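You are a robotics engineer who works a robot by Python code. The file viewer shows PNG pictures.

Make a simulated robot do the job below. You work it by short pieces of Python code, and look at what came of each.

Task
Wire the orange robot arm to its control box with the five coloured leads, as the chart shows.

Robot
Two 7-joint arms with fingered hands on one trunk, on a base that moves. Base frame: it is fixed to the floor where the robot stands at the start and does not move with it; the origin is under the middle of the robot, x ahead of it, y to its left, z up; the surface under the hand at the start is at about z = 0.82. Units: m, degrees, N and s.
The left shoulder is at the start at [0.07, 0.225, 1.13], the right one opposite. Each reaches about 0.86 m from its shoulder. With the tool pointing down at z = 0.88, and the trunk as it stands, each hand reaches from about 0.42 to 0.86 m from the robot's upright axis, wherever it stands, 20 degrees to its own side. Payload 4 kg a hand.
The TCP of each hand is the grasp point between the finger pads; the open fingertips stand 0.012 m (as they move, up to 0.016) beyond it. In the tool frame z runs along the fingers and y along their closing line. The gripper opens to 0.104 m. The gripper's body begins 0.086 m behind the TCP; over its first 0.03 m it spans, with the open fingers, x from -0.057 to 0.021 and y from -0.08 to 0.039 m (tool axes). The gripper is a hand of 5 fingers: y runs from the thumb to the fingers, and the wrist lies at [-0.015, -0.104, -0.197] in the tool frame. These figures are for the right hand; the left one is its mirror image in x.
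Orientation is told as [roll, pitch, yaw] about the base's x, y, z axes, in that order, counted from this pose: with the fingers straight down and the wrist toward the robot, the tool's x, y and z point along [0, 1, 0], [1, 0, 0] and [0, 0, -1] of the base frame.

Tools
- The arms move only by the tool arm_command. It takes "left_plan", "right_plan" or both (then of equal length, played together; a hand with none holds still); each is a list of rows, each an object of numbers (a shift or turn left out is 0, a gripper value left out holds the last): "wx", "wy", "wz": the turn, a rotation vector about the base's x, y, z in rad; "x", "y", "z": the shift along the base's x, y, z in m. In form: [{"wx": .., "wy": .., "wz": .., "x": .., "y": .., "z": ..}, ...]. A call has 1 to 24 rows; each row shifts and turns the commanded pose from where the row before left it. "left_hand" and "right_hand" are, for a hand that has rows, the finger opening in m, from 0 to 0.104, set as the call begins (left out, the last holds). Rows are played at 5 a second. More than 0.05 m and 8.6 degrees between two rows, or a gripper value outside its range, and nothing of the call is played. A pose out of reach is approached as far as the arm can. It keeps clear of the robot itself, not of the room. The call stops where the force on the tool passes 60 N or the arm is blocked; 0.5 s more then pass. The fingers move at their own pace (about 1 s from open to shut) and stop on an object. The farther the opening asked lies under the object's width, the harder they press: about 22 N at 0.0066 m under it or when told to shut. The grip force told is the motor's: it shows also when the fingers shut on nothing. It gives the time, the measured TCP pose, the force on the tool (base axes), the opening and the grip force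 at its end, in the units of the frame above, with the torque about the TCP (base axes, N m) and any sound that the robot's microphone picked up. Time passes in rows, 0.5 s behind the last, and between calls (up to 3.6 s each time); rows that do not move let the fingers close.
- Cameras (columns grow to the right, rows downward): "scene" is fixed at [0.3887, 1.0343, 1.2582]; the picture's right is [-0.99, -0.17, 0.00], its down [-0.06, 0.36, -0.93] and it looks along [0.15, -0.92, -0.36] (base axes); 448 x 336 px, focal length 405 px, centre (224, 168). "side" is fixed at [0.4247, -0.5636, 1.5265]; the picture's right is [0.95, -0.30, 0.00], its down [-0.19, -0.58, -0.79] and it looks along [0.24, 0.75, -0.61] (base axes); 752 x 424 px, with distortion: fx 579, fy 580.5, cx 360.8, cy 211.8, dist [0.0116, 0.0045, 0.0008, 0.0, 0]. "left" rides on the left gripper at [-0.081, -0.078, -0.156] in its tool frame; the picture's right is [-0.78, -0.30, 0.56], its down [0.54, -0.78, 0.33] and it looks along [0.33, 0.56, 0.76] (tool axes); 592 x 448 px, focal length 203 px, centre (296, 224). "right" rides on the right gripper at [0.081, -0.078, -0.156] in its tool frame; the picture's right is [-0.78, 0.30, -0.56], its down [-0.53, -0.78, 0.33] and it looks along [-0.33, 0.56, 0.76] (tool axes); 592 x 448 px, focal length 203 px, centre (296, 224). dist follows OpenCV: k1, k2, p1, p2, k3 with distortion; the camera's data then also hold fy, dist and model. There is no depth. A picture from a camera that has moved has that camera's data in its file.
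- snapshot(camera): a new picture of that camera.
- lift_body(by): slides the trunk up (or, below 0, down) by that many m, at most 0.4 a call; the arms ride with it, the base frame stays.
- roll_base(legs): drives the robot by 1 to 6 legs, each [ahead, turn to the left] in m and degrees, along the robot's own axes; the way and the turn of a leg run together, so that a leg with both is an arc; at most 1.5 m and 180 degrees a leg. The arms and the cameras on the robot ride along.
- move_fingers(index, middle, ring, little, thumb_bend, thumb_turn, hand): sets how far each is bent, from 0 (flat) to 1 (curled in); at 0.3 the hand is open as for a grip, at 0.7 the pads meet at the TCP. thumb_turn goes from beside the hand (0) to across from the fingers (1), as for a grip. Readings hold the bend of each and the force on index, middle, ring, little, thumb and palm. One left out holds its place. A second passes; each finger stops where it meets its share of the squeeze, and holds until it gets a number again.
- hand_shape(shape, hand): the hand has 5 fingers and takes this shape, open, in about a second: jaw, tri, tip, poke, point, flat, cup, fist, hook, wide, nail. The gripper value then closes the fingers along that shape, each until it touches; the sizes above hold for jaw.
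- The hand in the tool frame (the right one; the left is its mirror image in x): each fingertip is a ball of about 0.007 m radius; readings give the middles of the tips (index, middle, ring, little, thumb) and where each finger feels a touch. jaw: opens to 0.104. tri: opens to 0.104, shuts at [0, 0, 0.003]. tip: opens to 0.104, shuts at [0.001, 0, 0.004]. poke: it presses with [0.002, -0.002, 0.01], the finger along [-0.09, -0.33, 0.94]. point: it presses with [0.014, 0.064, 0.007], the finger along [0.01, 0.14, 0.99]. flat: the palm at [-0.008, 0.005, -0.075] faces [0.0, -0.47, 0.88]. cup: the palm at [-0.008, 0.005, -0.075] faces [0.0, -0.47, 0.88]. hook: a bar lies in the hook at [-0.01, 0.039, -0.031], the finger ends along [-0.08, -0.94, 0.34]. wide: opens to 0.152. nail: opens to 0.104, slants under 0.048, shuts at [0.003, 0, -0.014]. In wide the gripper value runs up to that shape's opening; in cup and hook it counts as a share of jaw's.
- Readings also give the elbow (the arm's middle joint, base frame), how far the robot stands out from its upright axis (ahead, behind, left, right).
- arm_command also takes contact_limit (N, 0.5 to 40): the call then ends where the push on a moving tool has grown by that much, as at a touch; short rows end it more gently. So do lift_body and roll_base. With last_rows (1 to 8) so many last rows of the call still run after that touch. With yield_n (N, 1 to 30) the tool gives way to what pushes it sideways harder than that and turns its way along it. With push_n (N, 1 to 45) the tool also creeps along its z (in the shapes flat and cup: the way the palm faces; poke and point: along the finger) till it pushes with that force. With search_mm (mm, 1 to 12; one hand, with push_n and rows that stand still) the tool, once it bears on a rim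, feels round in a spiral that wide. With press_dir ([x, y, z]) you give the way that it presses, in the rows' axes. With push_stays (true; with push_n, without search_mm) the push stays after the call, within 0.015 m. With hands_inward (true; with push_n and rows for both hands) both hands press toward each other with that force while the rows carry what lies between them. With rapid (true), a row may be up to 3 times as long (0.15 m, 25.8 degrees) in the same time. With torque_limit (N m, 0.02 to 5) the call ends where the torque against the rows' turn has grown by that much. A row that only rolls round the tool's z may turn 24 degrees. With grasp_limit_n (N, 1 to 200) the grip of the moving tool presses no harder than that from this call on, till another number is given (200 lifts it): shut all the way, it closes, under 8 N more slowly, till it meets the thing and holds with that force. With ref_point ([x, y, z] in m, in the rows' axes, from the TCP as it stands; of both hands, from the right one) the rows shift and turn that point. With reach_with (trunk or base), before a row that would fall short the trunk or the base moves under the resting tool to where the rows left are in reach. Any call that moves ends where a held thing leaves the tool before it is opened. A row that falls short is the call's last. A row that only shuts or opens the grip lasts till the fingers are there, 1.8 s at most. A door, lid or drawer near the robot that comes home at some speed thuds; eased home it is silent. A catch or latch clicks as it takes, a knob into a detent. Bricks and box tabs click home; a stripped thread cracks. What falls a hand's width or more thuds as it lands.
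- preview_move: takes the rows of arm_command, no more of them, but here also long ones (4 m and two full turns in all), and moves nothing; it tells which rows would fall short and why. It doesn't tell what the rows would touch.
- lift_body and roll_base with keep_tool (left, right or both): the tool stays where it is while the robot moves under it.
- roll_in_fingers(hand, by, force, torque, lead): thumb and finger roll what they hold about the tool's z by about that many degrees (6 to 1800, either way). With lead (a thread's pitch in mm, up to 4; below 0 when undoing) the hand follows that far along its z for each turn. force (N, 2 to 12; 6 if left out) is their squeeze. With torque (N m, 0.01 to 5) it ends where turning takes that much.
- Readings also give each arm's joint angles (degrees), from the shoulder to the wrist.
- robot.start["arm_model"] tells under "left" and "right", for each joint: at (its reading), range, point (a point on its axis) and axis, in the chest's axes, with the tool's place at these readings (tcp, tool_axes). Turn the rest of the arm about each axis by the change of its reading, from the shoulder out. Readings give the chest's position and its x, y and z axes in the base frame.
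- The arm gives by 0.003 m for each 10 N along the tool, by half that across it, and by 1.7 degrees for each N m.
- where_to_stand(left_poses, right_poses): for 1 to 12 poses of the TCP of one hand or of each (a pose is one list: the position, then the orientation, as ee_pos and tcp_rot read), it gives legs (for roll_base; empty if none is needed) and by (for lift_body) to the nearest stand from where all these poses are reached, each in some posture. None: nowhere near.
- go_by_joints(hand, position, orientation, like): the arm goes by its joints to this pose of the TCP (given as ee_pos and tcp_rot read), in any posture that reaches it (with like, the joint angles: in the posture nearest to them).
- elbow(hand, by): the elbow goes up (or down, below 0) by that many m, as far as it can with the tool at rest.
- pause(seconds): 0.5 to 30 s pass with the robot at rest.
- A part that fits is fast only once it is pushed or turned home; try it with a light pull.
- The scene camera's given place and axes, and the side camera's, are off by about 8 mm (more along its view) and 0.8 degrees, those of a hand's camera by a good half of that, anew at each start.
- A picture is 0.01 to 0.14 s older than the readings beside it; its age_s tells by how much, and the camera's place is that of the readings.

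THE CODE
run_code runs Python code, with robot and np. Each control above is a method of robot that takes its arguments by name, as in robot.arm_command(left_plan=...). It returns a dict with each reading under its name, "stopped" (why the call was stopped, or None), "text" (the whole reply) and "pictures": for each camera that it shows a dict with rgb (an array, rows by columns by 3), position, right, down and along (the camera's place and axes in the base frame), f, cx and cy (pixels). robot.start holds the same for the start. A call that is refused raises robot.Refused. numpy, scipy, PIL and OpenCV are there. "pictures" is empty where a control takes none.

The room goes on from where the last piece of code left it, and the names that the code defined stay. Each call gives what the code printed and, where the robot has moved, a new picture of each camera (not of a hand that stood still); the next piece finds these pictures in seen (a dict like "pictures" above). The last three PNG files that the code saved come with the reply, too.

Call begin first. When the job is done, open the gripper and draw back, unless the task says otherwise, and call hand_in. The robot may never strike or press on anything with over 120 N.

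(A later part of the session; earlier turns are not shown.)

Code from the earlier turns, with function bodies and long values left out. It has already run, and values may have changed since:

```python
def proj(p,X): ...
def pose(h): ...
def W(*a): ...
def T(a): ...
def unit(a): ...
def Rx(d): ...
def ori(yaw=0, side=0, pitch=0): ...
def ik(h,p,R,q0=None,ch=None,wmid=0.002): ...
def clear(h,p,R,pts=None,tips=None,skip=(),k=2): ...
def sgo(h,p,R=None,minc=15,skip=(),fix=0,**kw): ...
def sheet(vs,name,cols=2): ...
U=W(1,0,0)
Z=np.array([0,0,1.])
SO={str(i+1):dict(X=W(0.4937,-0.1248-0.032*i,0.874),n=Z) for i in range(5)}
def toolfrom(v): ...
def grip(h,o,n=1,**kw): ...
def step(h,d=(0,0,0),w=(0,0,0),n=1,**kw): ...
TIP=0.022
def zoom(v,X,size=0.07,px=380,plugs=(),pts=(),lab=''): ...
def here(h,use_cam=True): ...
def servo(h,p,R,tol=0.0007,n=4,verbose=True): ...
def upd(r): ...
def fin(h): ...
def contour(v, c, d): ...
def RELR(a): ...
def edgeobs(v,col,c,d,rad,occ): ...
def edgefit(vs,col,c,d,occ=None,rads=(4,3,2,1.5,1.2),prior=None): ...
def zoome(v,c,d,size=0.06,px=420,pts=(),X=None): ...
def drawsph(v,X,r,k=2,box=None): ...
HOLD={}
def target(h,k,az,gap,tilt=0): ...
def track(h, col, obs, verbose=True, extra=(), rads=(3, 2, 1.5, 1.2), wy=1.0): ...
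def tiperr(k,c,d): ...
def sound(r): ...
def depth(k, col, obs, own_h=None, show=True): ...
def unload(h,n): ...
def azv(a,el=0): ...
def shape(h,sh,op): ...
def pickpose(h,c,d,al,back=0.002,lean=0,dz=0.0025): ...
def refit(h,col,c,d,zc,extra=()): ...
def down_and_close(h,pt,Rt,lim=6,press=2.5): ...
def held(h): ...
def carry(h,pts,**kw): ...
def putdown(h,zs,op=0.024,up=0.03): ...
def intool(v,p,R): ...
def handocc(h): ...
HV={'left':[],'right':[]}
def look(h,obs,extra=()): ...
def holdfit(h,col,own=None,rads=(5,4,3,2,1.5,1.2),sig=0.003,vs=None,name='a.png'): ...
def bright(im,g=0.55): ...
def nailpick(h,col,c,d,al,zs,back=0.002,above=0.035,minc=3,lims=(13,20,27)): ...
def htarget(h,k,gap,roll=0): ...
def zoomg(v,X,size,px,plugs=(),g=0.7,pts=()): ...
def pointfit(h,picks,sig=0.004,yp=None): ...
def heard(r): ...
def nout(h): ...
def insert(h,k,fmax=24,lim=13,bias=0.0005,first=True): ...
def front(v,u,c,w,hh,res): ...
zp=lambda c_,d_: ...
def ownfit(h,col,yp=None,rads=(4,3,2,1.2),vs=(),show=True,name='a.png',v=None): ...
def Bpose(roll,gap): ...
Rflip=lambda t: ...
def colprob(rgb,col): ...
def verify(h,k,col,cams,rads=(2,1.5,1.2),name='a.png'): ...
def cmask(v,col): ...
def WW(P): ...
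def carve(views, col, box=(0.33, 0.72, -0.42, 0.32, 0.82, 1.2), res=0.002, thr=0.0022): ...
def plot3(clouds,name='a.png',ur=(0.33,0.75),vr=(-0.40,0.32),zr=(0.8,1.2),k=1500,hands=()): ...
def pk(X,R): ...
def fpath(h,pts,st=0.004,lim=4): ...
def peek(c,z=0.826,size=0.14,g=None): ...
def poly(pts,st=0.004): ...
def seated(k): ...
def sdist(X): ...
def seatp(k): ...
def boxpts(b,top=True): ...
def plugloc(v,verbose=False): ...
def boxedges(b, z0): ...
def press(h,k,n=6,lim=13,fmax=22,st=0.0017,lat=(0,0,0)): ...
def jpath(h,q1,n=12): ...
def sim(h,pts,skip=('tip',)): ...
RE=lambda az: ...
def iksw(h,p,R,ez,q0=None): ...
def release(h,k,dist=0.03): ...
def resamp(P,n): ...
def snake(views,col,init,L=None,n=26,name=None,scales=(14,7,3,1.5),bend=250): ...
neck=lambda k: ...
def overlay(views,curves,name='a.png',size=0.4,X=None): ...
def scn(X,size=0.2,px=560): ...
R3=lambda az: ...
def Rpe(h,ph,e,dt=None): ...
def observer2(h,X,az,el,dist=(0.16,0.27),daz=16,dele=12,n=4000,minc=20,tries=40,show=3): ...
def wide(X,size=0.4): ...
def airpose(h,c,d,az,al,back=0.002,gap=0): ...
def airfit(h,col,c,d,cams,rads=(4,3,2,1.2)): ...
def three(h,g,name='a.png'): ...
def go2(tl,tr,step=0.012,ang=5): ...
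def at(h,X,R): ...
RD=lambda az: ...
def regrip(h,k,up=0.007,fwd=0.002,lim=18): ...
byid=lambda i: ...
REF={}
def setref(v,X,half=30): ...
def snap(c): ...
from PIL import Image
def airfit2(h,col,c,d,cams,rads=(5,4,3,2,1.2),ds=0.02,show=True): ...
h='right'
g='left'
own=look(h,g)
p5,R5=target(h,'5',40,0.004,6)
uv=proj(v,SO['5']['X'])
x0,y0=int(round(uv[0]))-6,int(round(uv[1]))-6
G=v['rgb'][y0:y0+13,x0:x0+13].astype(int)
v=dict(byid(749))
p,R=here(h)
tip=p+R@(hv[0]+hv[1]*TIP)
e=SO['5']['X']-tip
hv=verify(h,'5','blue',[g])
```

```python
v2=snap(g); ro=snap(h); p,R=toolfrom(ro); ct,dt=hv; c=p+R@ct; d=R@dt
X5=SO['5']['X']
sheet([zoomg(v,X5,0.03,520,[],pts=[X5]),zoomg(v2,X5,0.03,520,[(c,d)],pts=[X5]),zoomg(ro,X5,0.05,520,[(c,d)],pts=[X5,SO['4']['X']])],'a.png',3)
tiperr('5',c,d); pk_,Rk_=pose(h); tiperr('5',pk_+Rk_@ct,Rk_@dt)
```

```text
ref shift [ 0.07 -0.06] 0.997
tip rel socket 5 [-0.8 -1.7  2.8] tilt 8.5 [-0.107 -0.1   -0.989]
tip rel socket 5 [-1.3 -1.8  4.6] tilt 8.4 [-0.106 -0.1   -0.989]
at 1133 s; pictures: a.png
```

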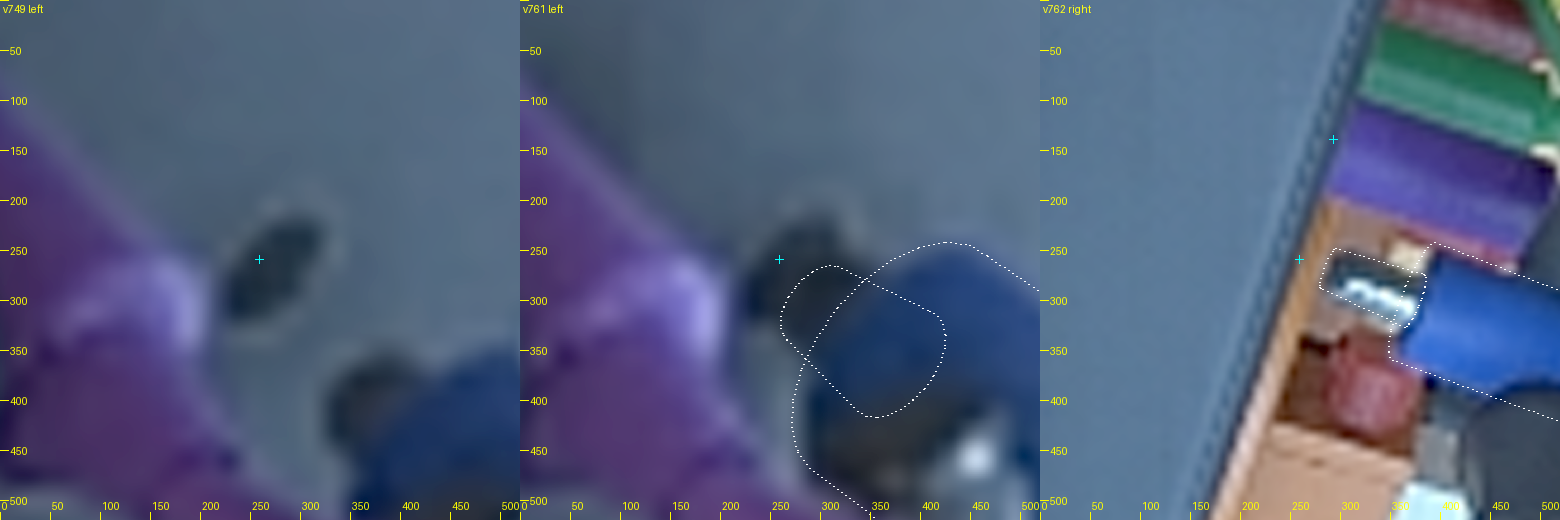

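```python
v=dict(byid(749)); print(v['cx'],v['cy']); v['cx']-=0.1
setref(v,SO['2']['X']+U*0.005,30)
hv=verify(h,'5','blue',[g]); HOLD[h]=hv
p,R=here(h); tip=p+R@(hv[0]+hv[1]*TIP); e=SO['5']['X']-tip; print(T(e)*1000)
step(h,e*[1,1,0]*0.8,n=2)
hv=verify(h,'5','blue',[g])
```

```text
296.0 224.0
ref shift [ 0.08 -0.09] 0.997
by hand: tip rel socket 5 [-0.6 -1.5  3.1] tilt 8.2 [-0.101 -0.101 -0.99 ]
by sight: tip rel socket 5 [-0.7 -1.1  2.5] tilt 7.2 [-0.095 -0.083 -0.992]
n [37, 43] med 0.15 tipsd 0.55mm angsd 1.2 bias [-0.15 -0.21] lm [-1, 12]
[ 0.695   1.136  -2.5432]
ref shift [ 0.07 -0.04] 0.996
by hand: tip rel socket 5 [ 0.5 -0.4  2.9] tilt 7.3 [-0.095 -0.084 -0.992]
by sight: tip rel socket 5 [ 0.6 -0.4  3.1] tilt 9.0 [-0.112 -0.109 -0.988]
n [39, 46] med 0.15 tipsd 0.71mm angsd 1.6 bias [-0.22 -0.01] lm [-1, 11]
at 1134 s; pictures: scene, side, a.png
```

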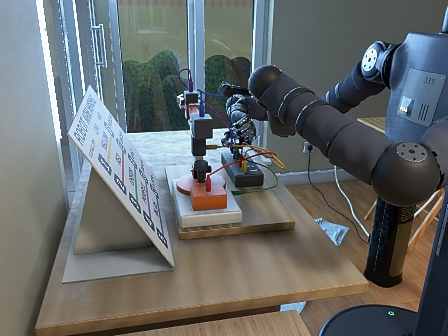

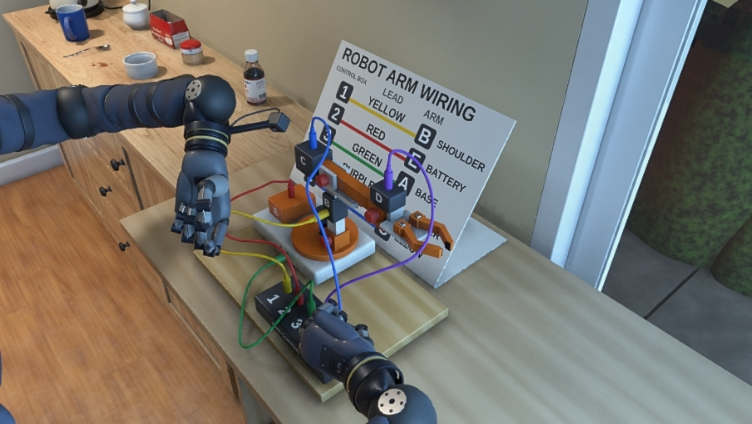

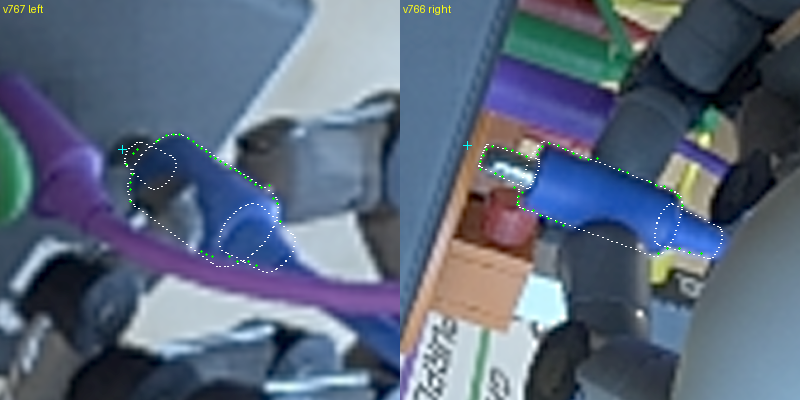

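```python
r=step(h,W(-0.0008,0.0,-0.006),n=10,contact_limit=2.5); print(r['stopped'],heard(r)); fin(h)
hv=verify(h,'5','blue',[g])
```

```text
STOPPED: stopped in row 10 (right hand): the force on the tool changed by as much as was asked; the commanded pose now lies on the row's line, as far along as 
stopped in row 10 (right hand): the force on the tool changed by as much as was asked; the commanded pose now lies on the row's line, as far along as the tool got []
t 1136.5 right open 0.0044 grip 8.2 ff [8.2, 0.0, 0.0, 0.0, 8.4, 0.1] tips [[3.8, 7.7, -11.9], [2.7, -13.1, -15.3]] F [-0.2 -0.   1.5] touch [[2.5, 3.1, -12.8], None, None, None, [3.6, -8.1, -15.3]]
ref shift [ 0.2  -0.13] 0.993
by hand: tip rel socket 5 [-0.3  0.2 -2.1] tilt 7.4 [-0.096 -0.085 -0.992]
by sight: tip rel socket 5 [-0.1  0.6 -1. ] tilt 10.2 [-0.117 -0.133 -0.984]
n [44, 48] med 0.17 tipsd 0.69mm angsd 1.4 bias [-0.5  -0.16] lm [-1, 12]
at 1136 s; pictures: scene, right, side, a.png
```

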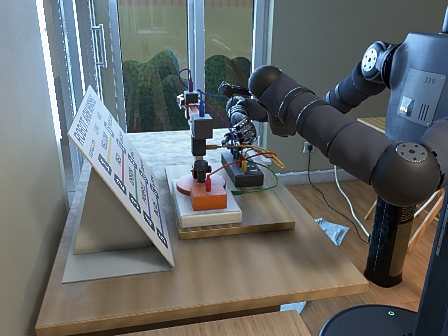

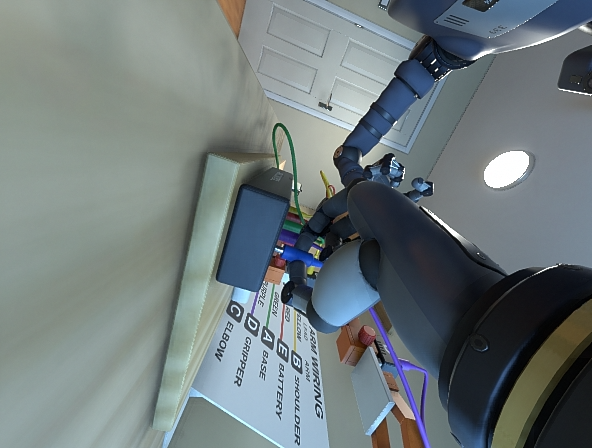

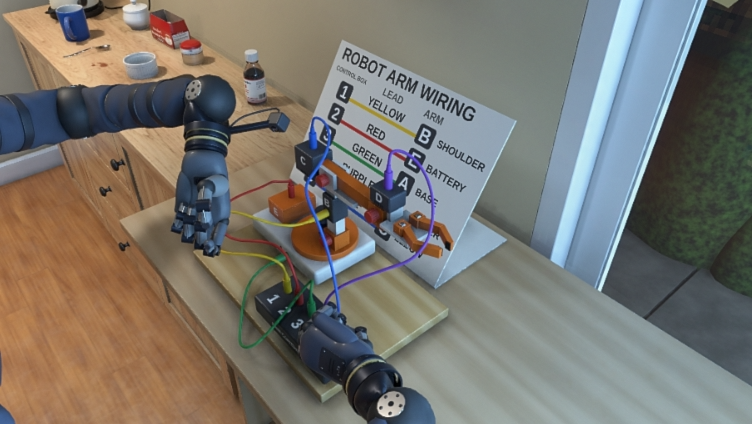

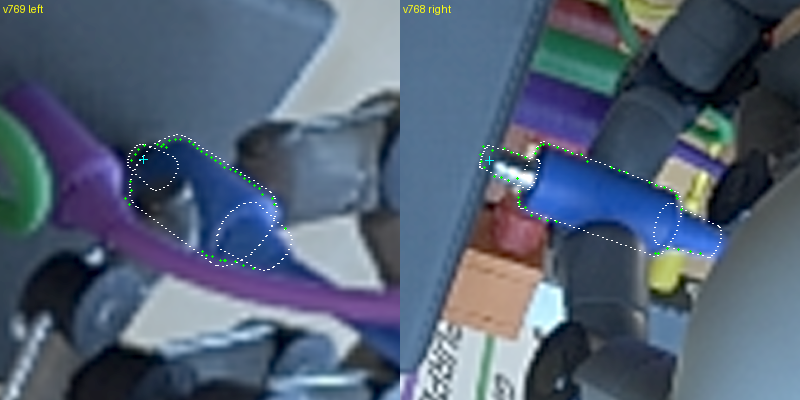

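```python
r=step(h,W(-0.0012,-0.0012,-0.001),n=3); fin(h)
r=step(h,W(-0.001,-0.001,-0.001),n=3); fin(h)
HOLD[h]=(HOLD[h][0],unit(HOLD[h][1]+np.array([-0.02,0,0.08])))
hv=verify(h,'5','blue',[g])
```

```text
t 1137.3 right open 0.0044 grip 7.7 ff [8.2, 0.1, 0.0, 0.1, 8.0, 0.1] tips [[3.8, 7.7, -11.9], [2.7, -13.1, -15.3]] F [ 0.8 -0.3  2.3] touch [[2.3, 2.7, -12.9], None, None, None, [2.1, -7.7, -15.0]]
t 1138.0 right open 0.0044 grip 7.4 ff [8.1, 0.0, 0.0, 0.0, 8.0, 0.0] tips [[3.8, 7.7, -11.9], [2.7, -13.1, -15.3]] F [0.1 0.2 3.1] touch [[3.9, 2.7, -12.6], None, None, None, [1.6, -7.8, -13.8]]
ref shift [ 0.4  -0.31] 0.982
by hand: tip rel socket 5 [-1.2 -0.7 -3.3] tilt 2.5 [-0.031 -0.031 -0.999]
by sight: tip rel socket 5 [-0.5 -0.6 -2.2] tilt 1.9 [-0.009 -0.031 -0.999]
n [35, 40] med 0.17 tipsd 0.61mm angsd 1.3 bias [-0.11 -0.2 ] lm [-1, 12]
at 1138 s; pictures: scene, right, side, a.png
```

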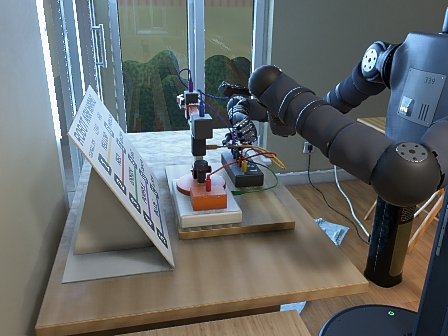

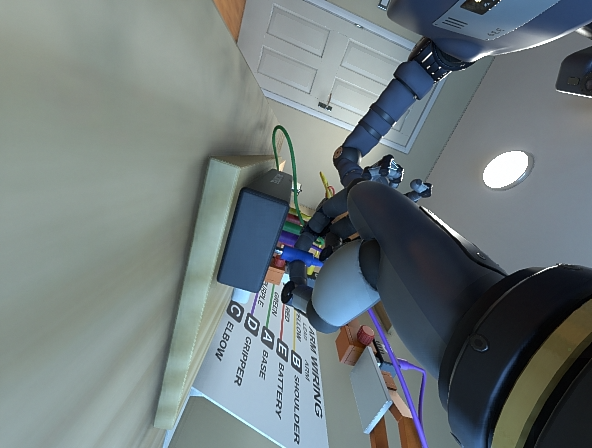

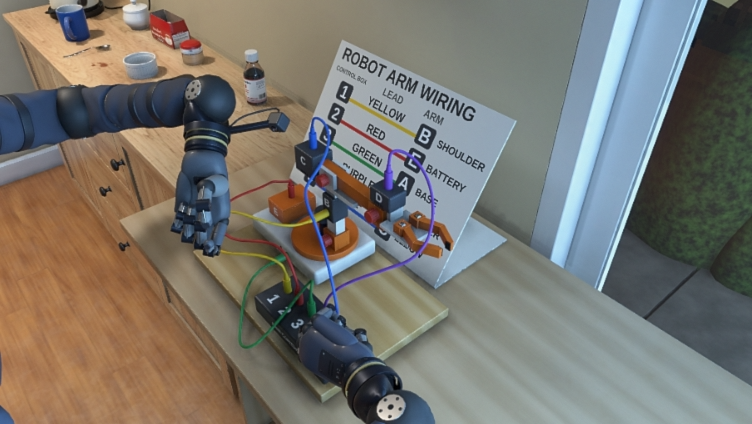

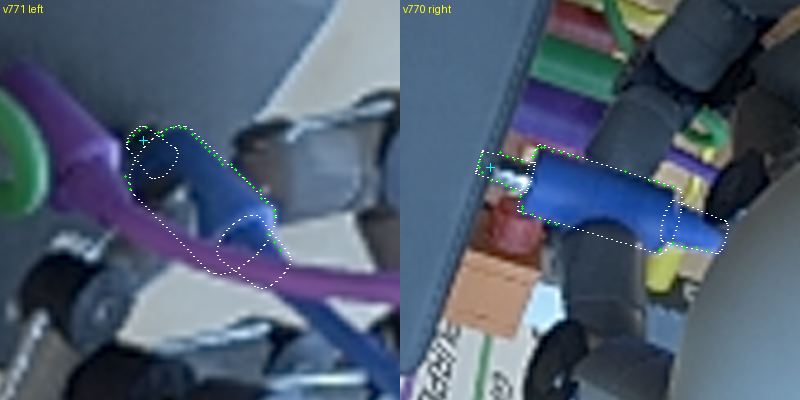

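```python
HOLD[h]=hv
sn=press(h,'5',n=3,lim=10); print(sn)
hv=verify(h,'5','blue',[g]); fin(h)
```

```text
F [0.4 0.8 4.6] grip 10.1 [[2.6, 3.1, -13.7], [3.3, -7.4, -14.9]] []
F [0.3 0.6 5.6] grip 10.0 [[2.4, 3.9, -14.1], [2.4, -7.0, -14.6]] []
F [-0.2  0.3  7.4] grip 10.0 [[3.6, 4.3, -13.4], [2.6, -6.6, -15.1]] []
False
ref shift [ 0.53 -0.71] 0.99
by hand: tip rel socket 5 [-0.2  0.3 -5.2] tilt 1.8 [-0.007 -0.031 -1.   ]
by sight: tip rel socket 5 [-0.9 -1.8 -3.9] tilt 6.9 [-0.012 -0.12  -0.993]
n [31, 34] med 0.16 tipsd 0.71mm angsd 1.6 bias [-0.15 -0.13] lm [-1, 8]
t 1140.7 right open 0.0045 grip 10.0 ff [9.2, 0.1, 0.0, 0.0, 9.2, 0.0] tips [[3.8, 7.7, -11.9], [2.2, -12.0, -15.6]] F [-0.2  0.3  7.4] touch [[3.6, 4.3, -13.4], None, None, None, [2.6, -6.6, -15.1]]
at 1141 s; pictures: scene, right, side, b.png, a.png
```

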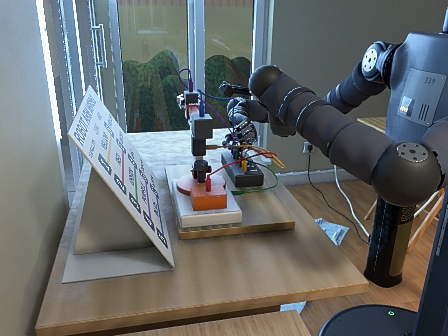

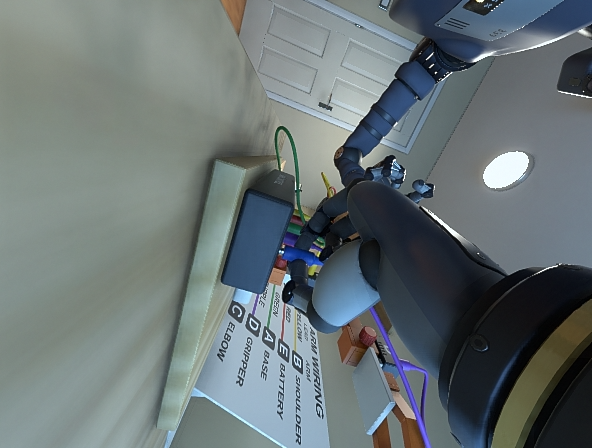

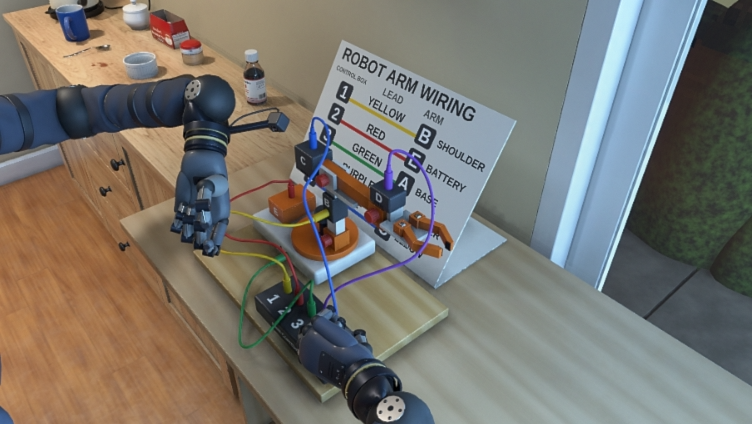

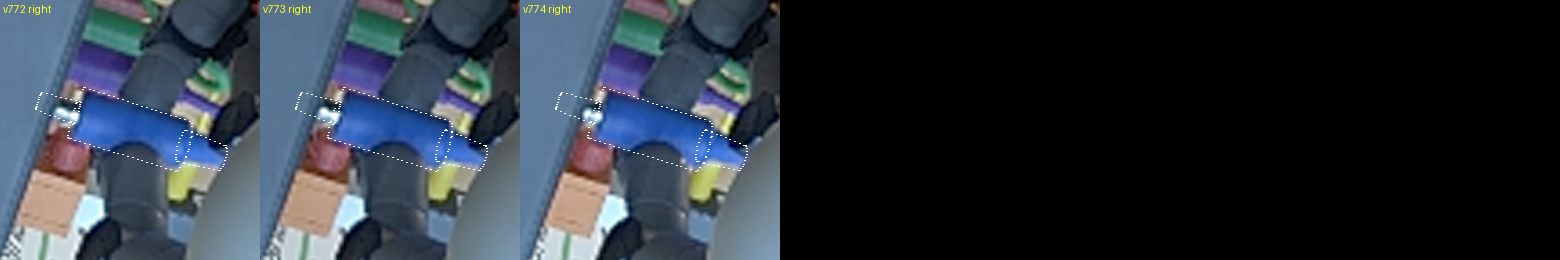

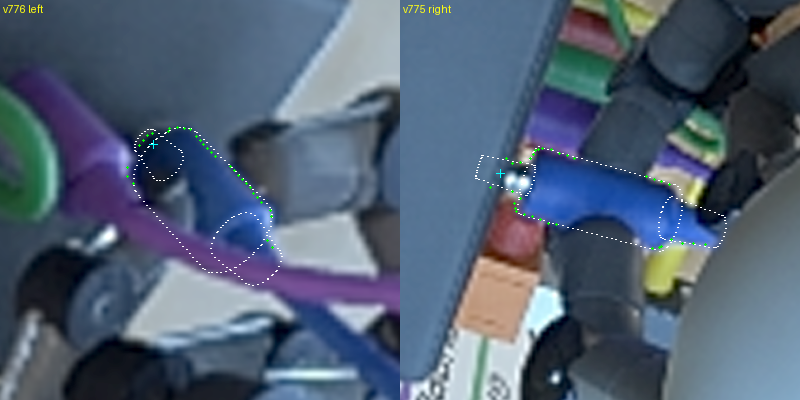

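```python
sn=press(h,'5',n=5,lim=16,fmax=18,lat=W(0.00005,-0.0002,0)); print(sn)
hv=verify(h,'5','blue',[g]); fin(h)
```

```text
F [-0.7  0.3  8.5] grip 16.2 [[3.2, 5.3, -13.7], [1.4, -6.9, -14.3]] []
F [0.5 0.9 9.5] grip 15.5 [[3.1, 4.2, -14.7], [1.7, -7.2, -14.4]] []
F [0.7 1.1 8.1] grip 16.1 [[3.2, 3.9, -14.3], [2.8, -7.7, -14.8]] ['heard: snap']
True
ref shift [ 0.66 -0.65] 0.985
by hand: tip rel socket 5 [-1.  -0.8 -9. ] tilt 1.9 [-0.006 -0.033 -0.999]
by sight: tip rel socket 5 [ -2.1  -3.9 -10. ] tilt 6.3 [-0.011 -0.11  -0.994]
n [36, 18] med 0.19 tipsd 1.09mm angsd 2.4 bias [ 0.04 -0.1 ] lm [-1, 12]
t 1143.5 right open 0.0038 grip 16.1 ff [15.3, 0.0, 0.0, 0.0, 15.6, 0.0] tips [[3.8, 7.7, -11.9], [0.9, -12.2, -15.5]] F [0.7 1.1 8.1] touch [[3.2, 3.9, -14.3], None, None, None, [2.8, -7.7, -14.8]]
at 1144 s; pictures: scene, right, side, b.png, a.png
```

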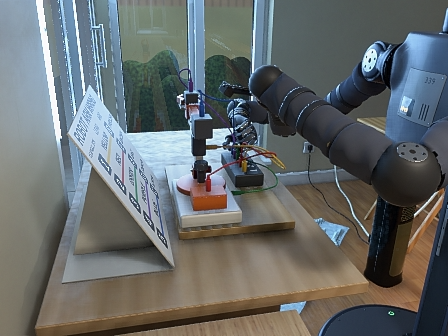

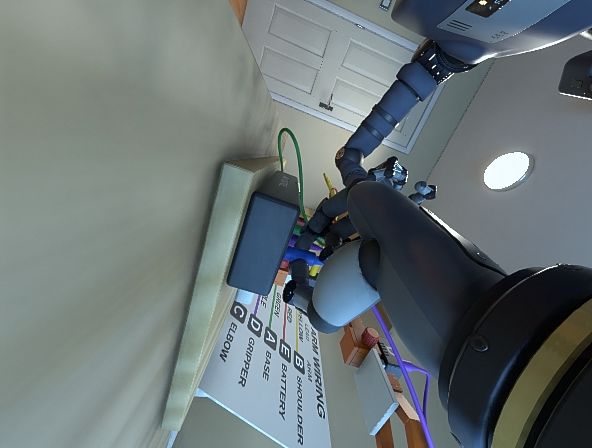

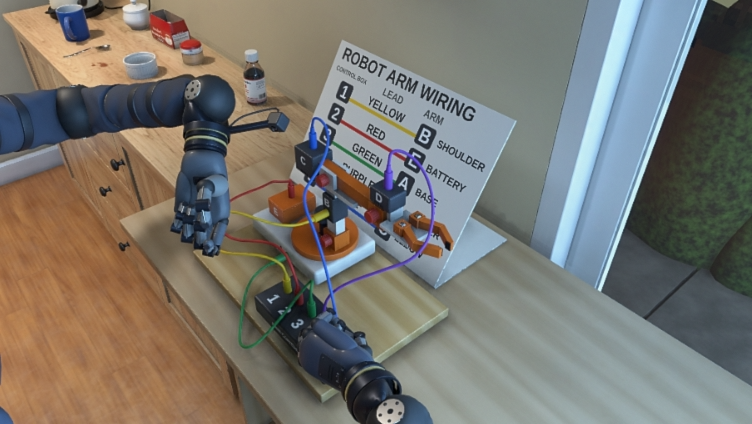

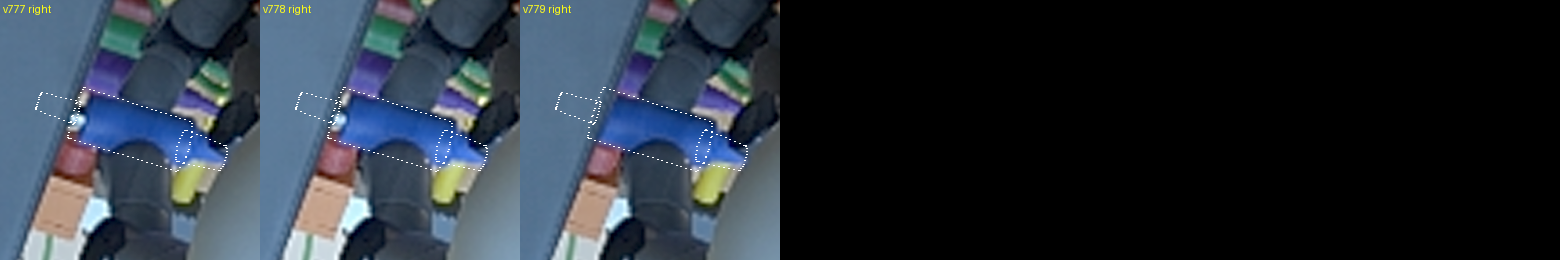

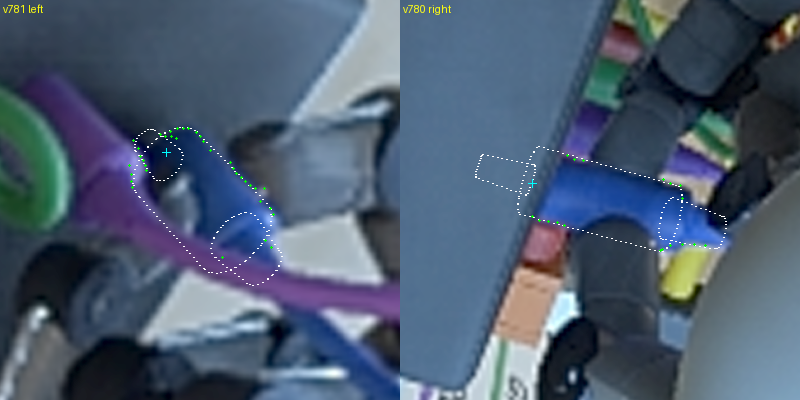

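```python
REF.clear()
press(h,'5',n=1,lim=16,fmax=14,st=0.0013)
unload(h,Z); grip(h,0.018,2); fin(h)
p,R=pose(h); back=unit(-(R@nout(h))*[1,1,0]); print(T(back))
r=step(h,back*0.03+Z*0.005,n=6,contact_limit=4); fin(h); seated('5')
r=step(h,back*0.03+Z*0.02,n=4); fin(h)
sd=snap('side'); ro=snap('right'); lo=snap('left')
sheet([zoomg(v,seatp('5')[0],0.09,520,[seatp('5'),seatp('4')]) for v in (sd,ro,lo)],'a.png',3)
```

```text
F [2.4 0.2 9.7] grip 15.9 [[2.9, 2.7, -14.2], [1.5, -7.9, -14.7]] []
t 1148.0 right open 0.0036 grip 16.0 ff [15.0, 0.0, 0.1, 0.0, 14.9, 0.1] tips [[3.4, 6.5, -12.7], [3.6, -13.1, -15.1]] F [ 1.1 -0.4  1.1] touch [[4.0, 2.8, -14.0], None, None, None, [3.0, -7.8, -15.0]]
t 1149.5 right open 0.0182 grip 0.0 ff [0.0, 0.1, 0.0, 0.0, 0.0, 0.2] tips [[2.3, 17.1, -13.5], [2.9, -17.4, -14.4]] F [-0.2 -0.  -0.7] touch None
[-0.7524 -0.6587  0.    ]
t 1151.1 right open 0.0176 grip 0.0 ff [0.0, 0.1, 0.0, 0.0, 0.1, 0.0] tips [[2.3, 17.1, -13.5], [2.9, -17.4, -14.4]] F [0.1 0.2 0.5] touch None
t 1152.3 right open 0.0179 grip 0.0 ff [0.0, 0.0, 0.0, 0.1, 0.1, 0.0] tips [[2.3, 17.1, -13.5], [2.9, -17.4, -14.4]] F [-0.6 -0.4  1. ] touch None
at 1152 s; pictures: scene, right, side, b.png, a.png
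```

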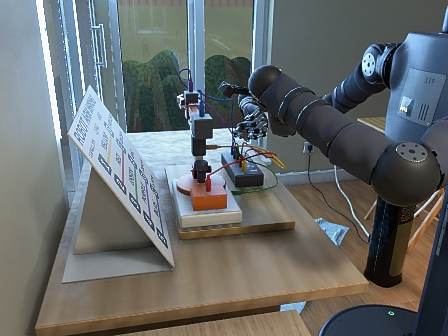

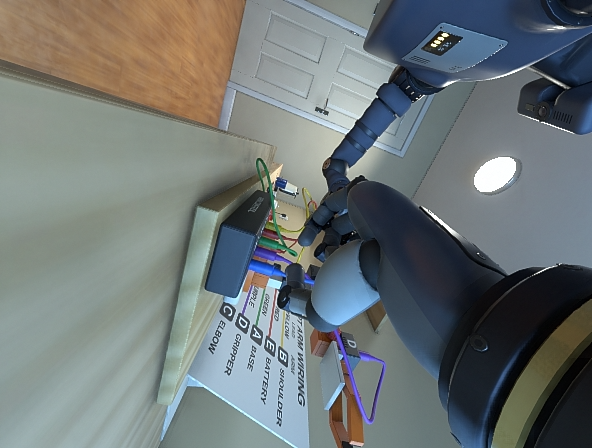

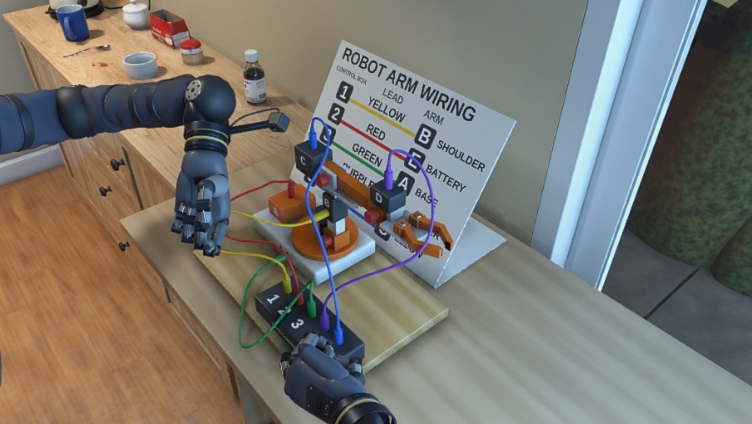

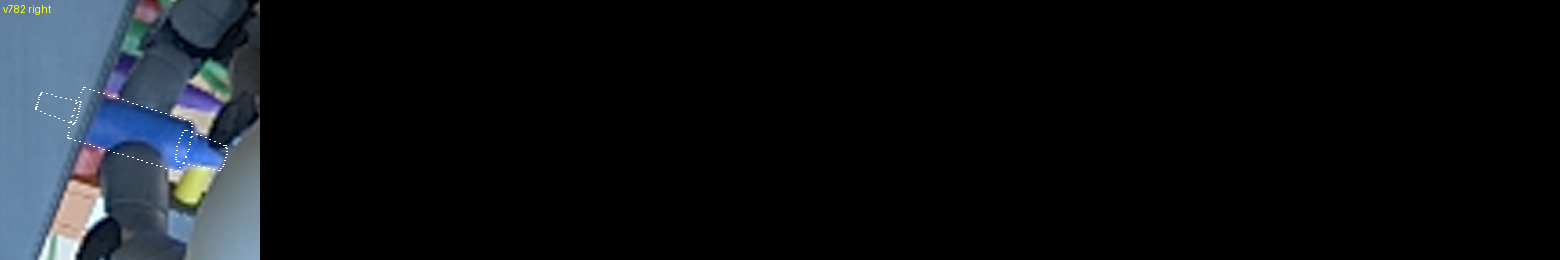

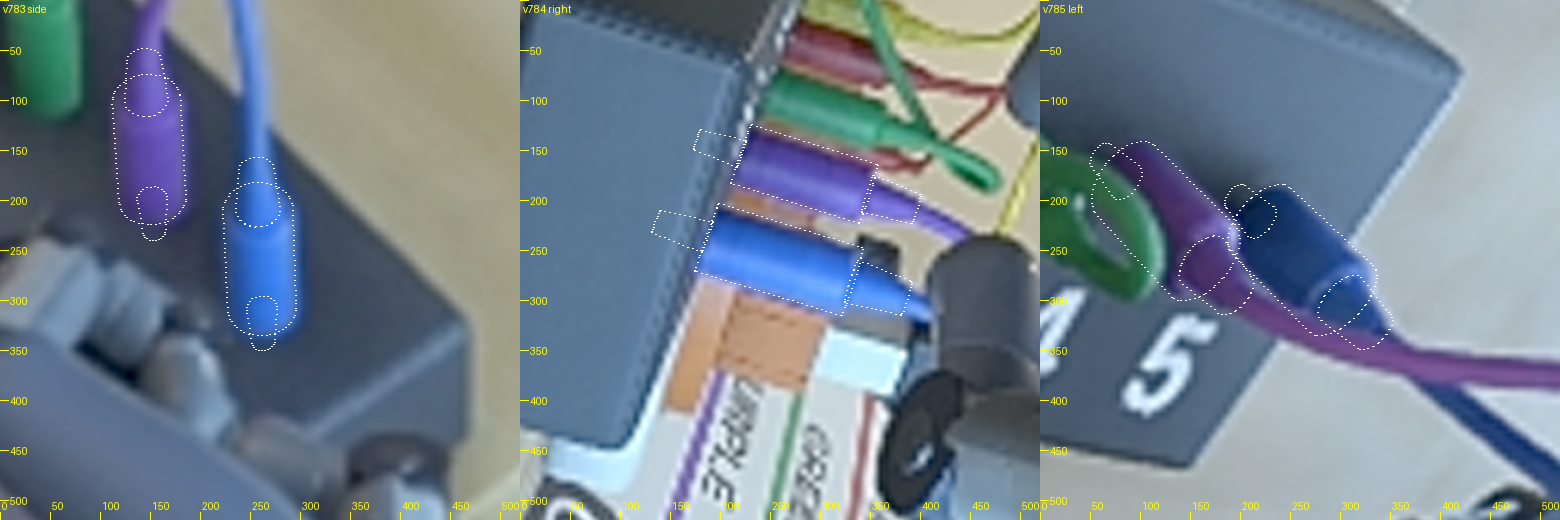

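```python
p,R=pose('right'); sgo('right',p+W(-0.02,-0.06,0.10),R,minc=10,step=0.02)
p,R=pose('left'); sgo('left',p+W(-0.02,0.03,0.05),R,minc=15,step=0.015)
sgo('left',W(0.43,0.04,1.13),ori(-30,-10,0),minc=20,step=0.025)
sd=snap('side'); ro=snap('right'); lo=snap('left'); sc=snap('scene'); print(sd['nlm'],ro['nlm'],lo['nlm'])
keys=['1','2','3','4','5','B','E','A','D','C']
sheet([zoomg(sd,seatp(k)[0],0.065,360,[seatp(k)]) for k in keys],'a.png',5)
sheet([zoomg(ro,seatp(k)[0],0.065,360,[seatp(k)]) for k in keys],'b.png',5)
sheet([zoomg(lo,seatp(k)[0],0.065,360,[seatp(k)]) for k in keys],'c.png',5)
```

```text
right T [ 0.4377 -0.3418  1.0145] err [0.1 0.9 1.8] 0.0deg F [-0.5  0.5 -0.2] open 0.0178 grip 0.1 q [  -4   62   23  101  139  -85 -140] [(55, 'cbox', 'tip_index'), (56, 'table', 'cam'), np.float64(0.17)]
left T [ 0.3667 -0.0818  1.0805] err [0.3 2.8 1. ] 0.2deg F [0.5 0.1 0. ] open 0.0214 grip 0.1 q [ 76  25 -63 101 127 -80 131] [(33, 'bluc', 'cam'), (43, 'plugC', 'cam'), np.float64(0.17)]
left T [0.4292 0.0386 1.1293] err [-0.8 -1.4 -0.7] 0.1deg F [-0.4 -0.  -0.4] open 0.0214 grip 0.0 q [ 95  35 -56 118  86 -92  56] [(91, 'yelc', 'index'), (92, 'redc', 'index'), np.float64(0.17)]
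18 13 15
at 1159 s; pictures: scene, right, left, side, a.png, b.png, c.png
```

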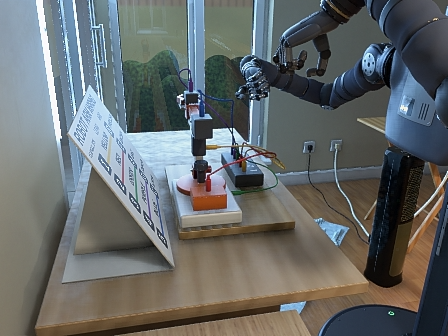

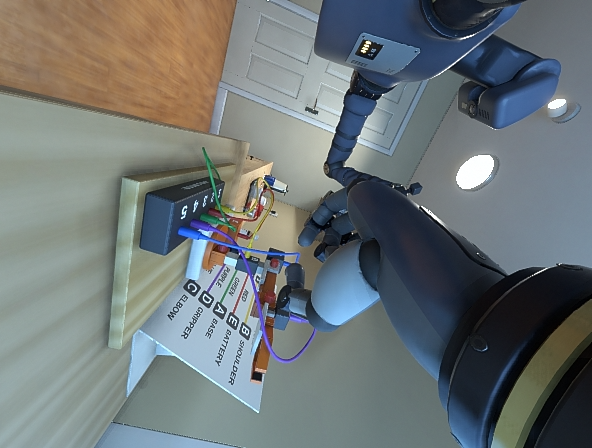

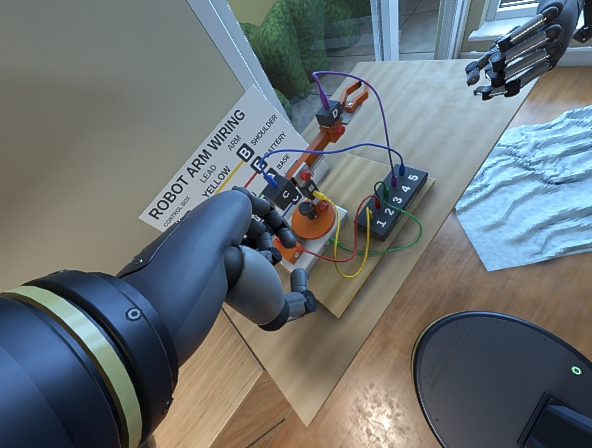

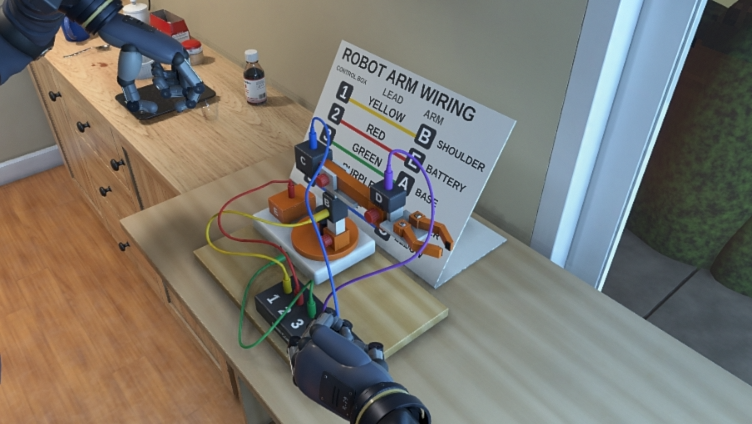

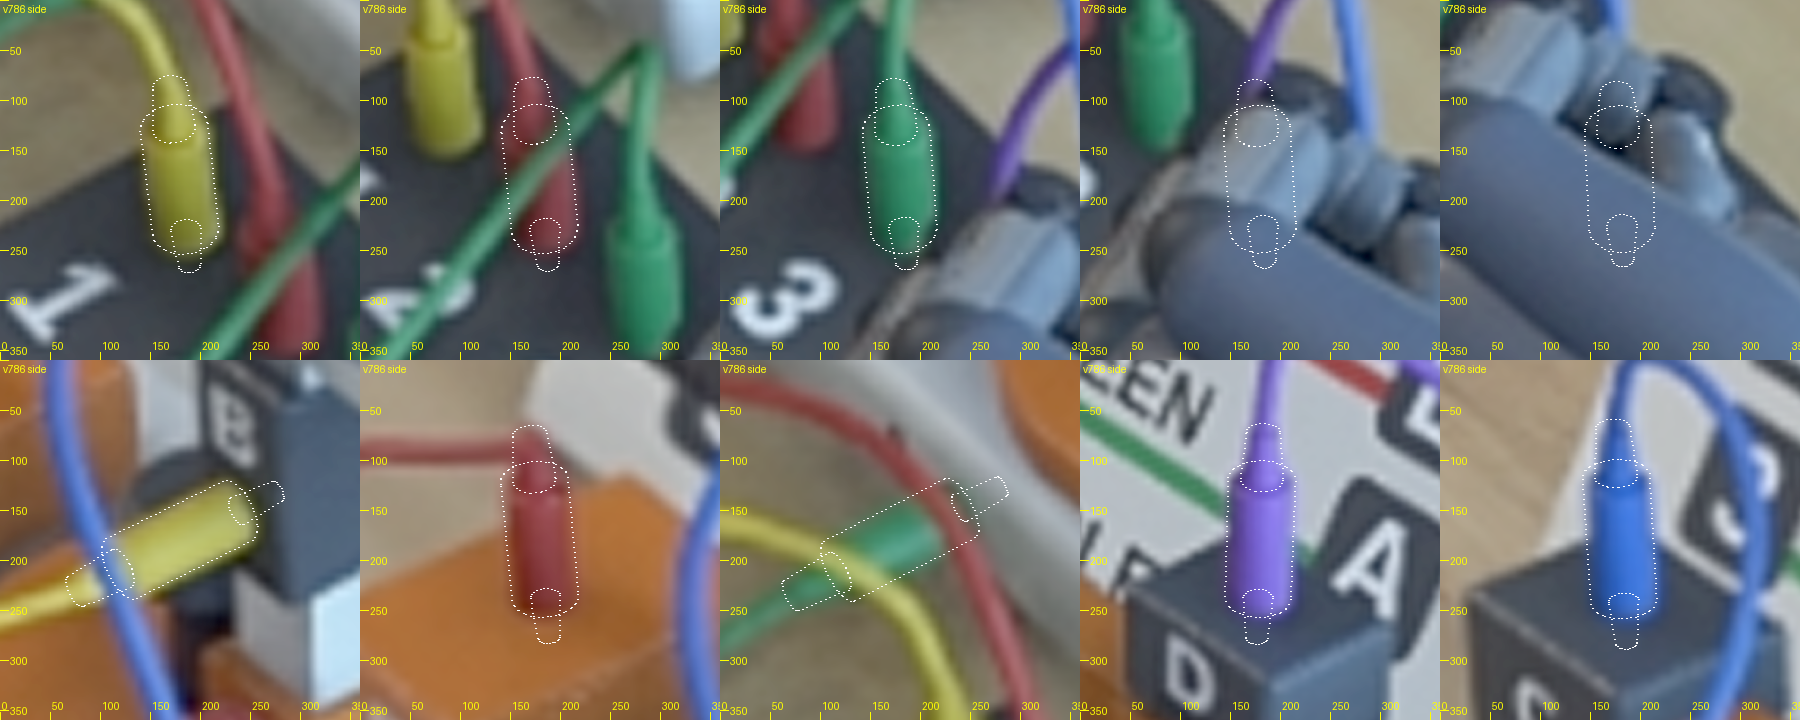

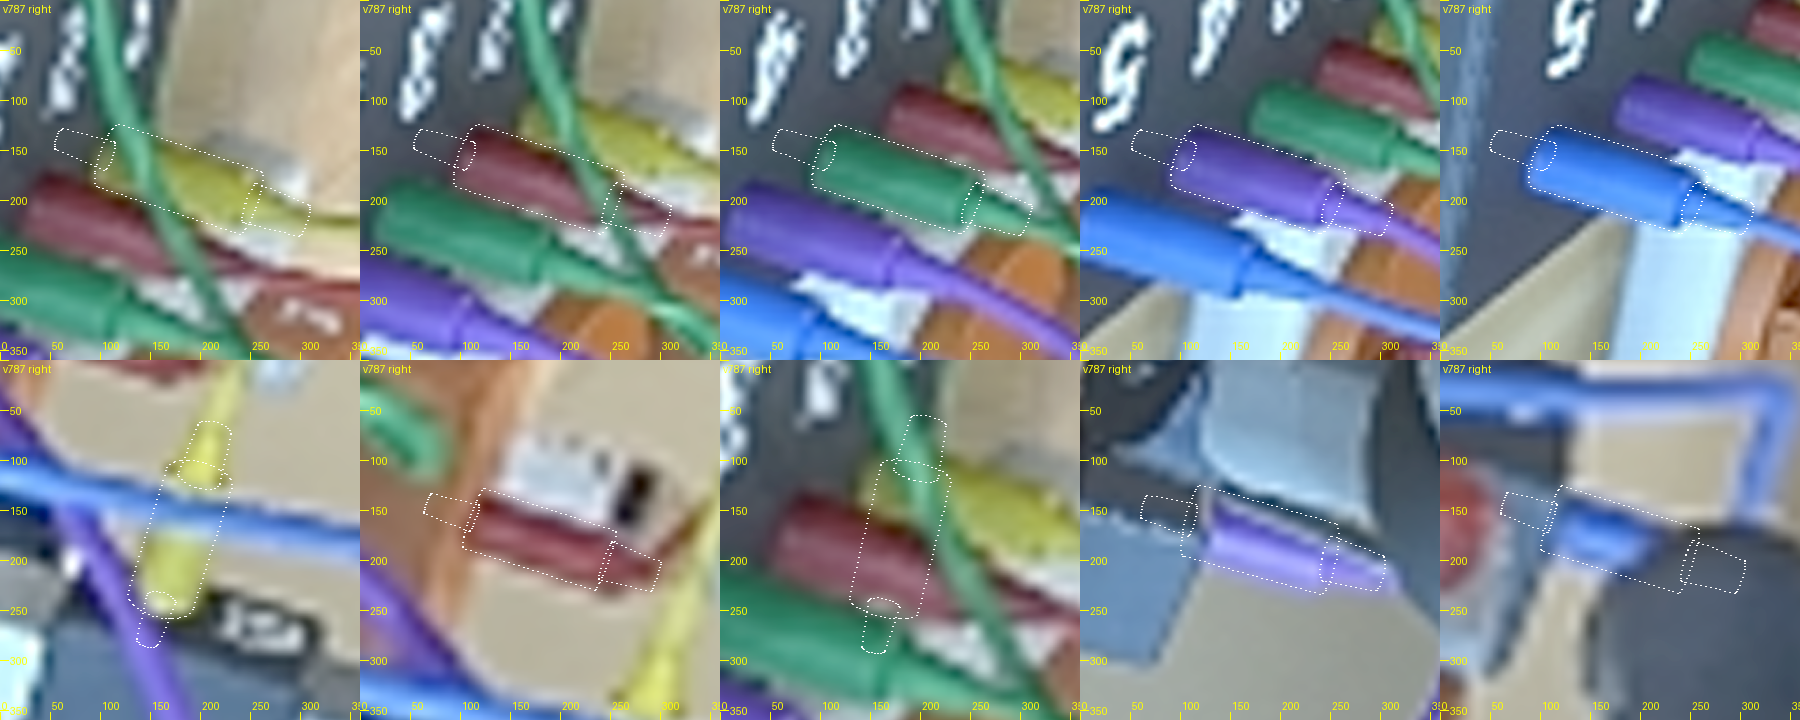

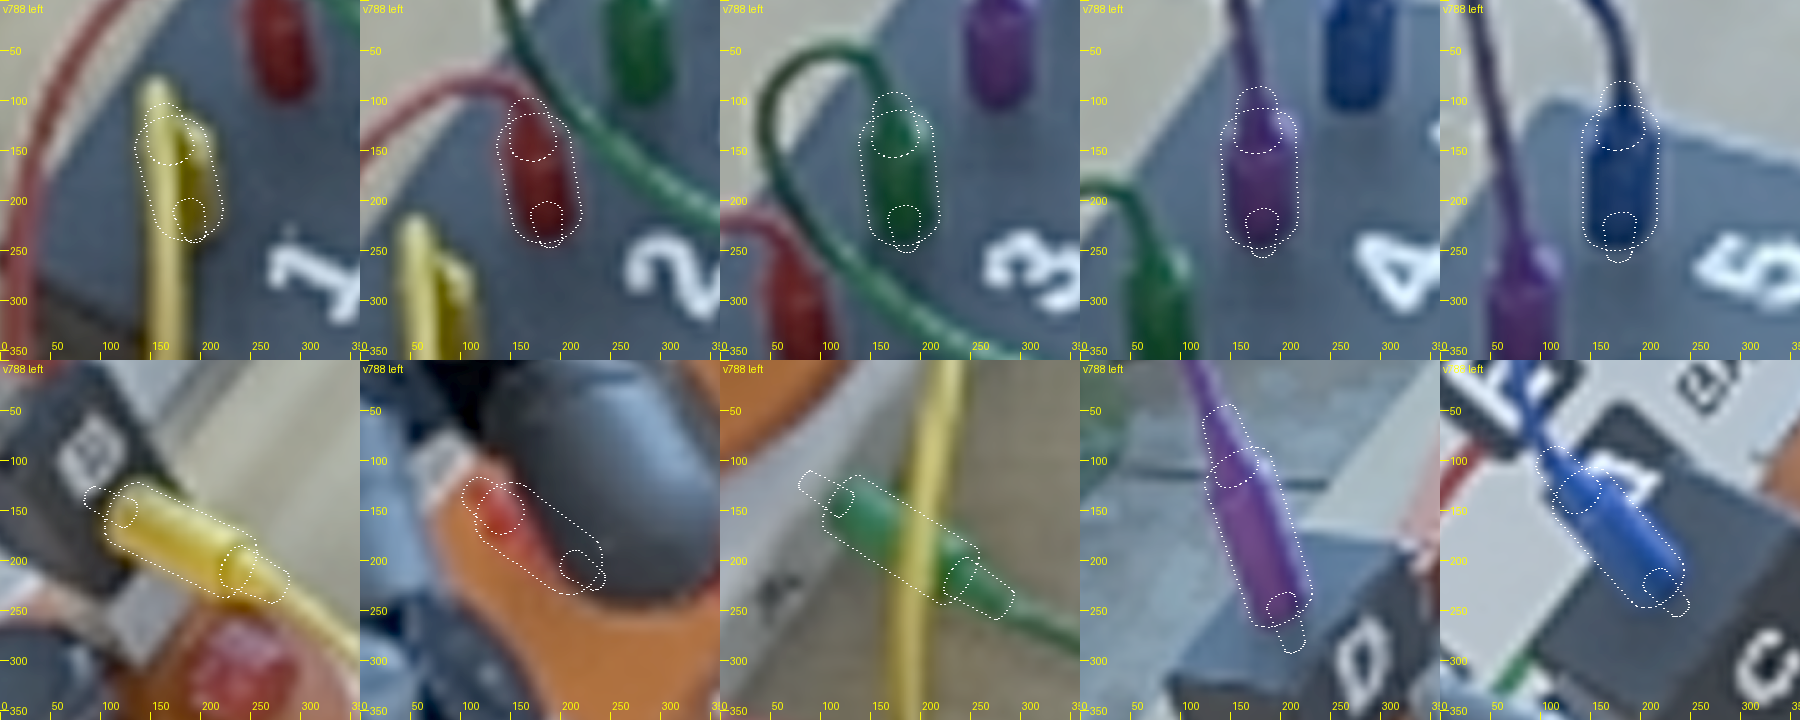

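```python
p,R=pose('right'); sgo('right',W(0.42,-0.50,1.06),R,minc=20,step=0.025)
sgo('left',W(0.43,0.24,1.12),ori(-30,-10,0),minc=20,step=0.025)
upd(robot.arm_command(left_plan=[{'x':0}]*3,right_plan=[{'x':0}]*3,left_hand=0.09,right_hand=0.09))
r=upd(robot.pause(seconds=8)); print(heard(r)); fin('left'); fin('right')
print(clear('left',*pose('left')),clear('right',*pose('right')))
sd=snap('side'); sc=snap('scene'); lo=snap('left')
s0=robot.start['pictures']
sheet([Image.fromarray(s0['side']['rgb']).resize((940,530)),Image.fromarray(sd['rgb']).resize((940,530)),Image.fromarray(s0['scene']['rgb']).resize((940,530)),Image.fromarray(sc['rgb']).resize((940,530))],'a.png',2)
sheet([zoomg(sd,seatp(k)[0],0.065,360,[seatp(k)]) for k in keys],'b.png',5)
sheet([bright(zoom(lo,W(0.6,-0.08,0.95),0.6,900),0.85),bright(zoom(sd,W(0.62,-0.08,0.95),0.55,900),0.9)],'c.png',2)
```

```text
right T [ 0.4205 -0.5016  1.058 ] err [ 0.5 -1.6 -2. ] 0.1deg F [-0.6  0.2  0.5] open 0.018 grip 0.0 q [   7   73   21   68  147 -110 -149] [(132, 'bluc', 'index'), (148, 'purc', 'tip_index'), np.float64(0.17)]
left T [0.43   0.2382 1.1224] err [ 0.  -1.8  2.4] 0.1deg F [-0.2  0.5  0.5] open 0.0214 grip 0.2 q [ 84  68 -44 118 102 -89  26] [(166, 'bluc', 'index'), (171, 'redc', 'index'), np.float64(0.17)]
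[]
t 1172.7 left open 0.092 grip 0.0 ff [0.0, 0.0, 0.0, 0.0, 0.0, 0.0] tips [[0.5, 51.6, 3.9], [0.2, -52.6, 3.1]] F [-0.1  0.1  0.5] touch None
t 1172.7 right open 0.0888 grip 0.1 ff [0.0, 0.0, 0.1, 0.0, 0.1, 0.0] tips [[0.1, 52.6, 3.7], [-0.1, -52.5, 2.4]] F [-0.1 -0.2 -0.7] touch None
[(255, 'redc', 'index'), (262, 'yelc', 'index')] [(189, 'table', 'cam'), (243, 'grip', 'tip_index')]
at 1173 s; pictures: scene, right, left, side, a.png, b.png, c.png
```

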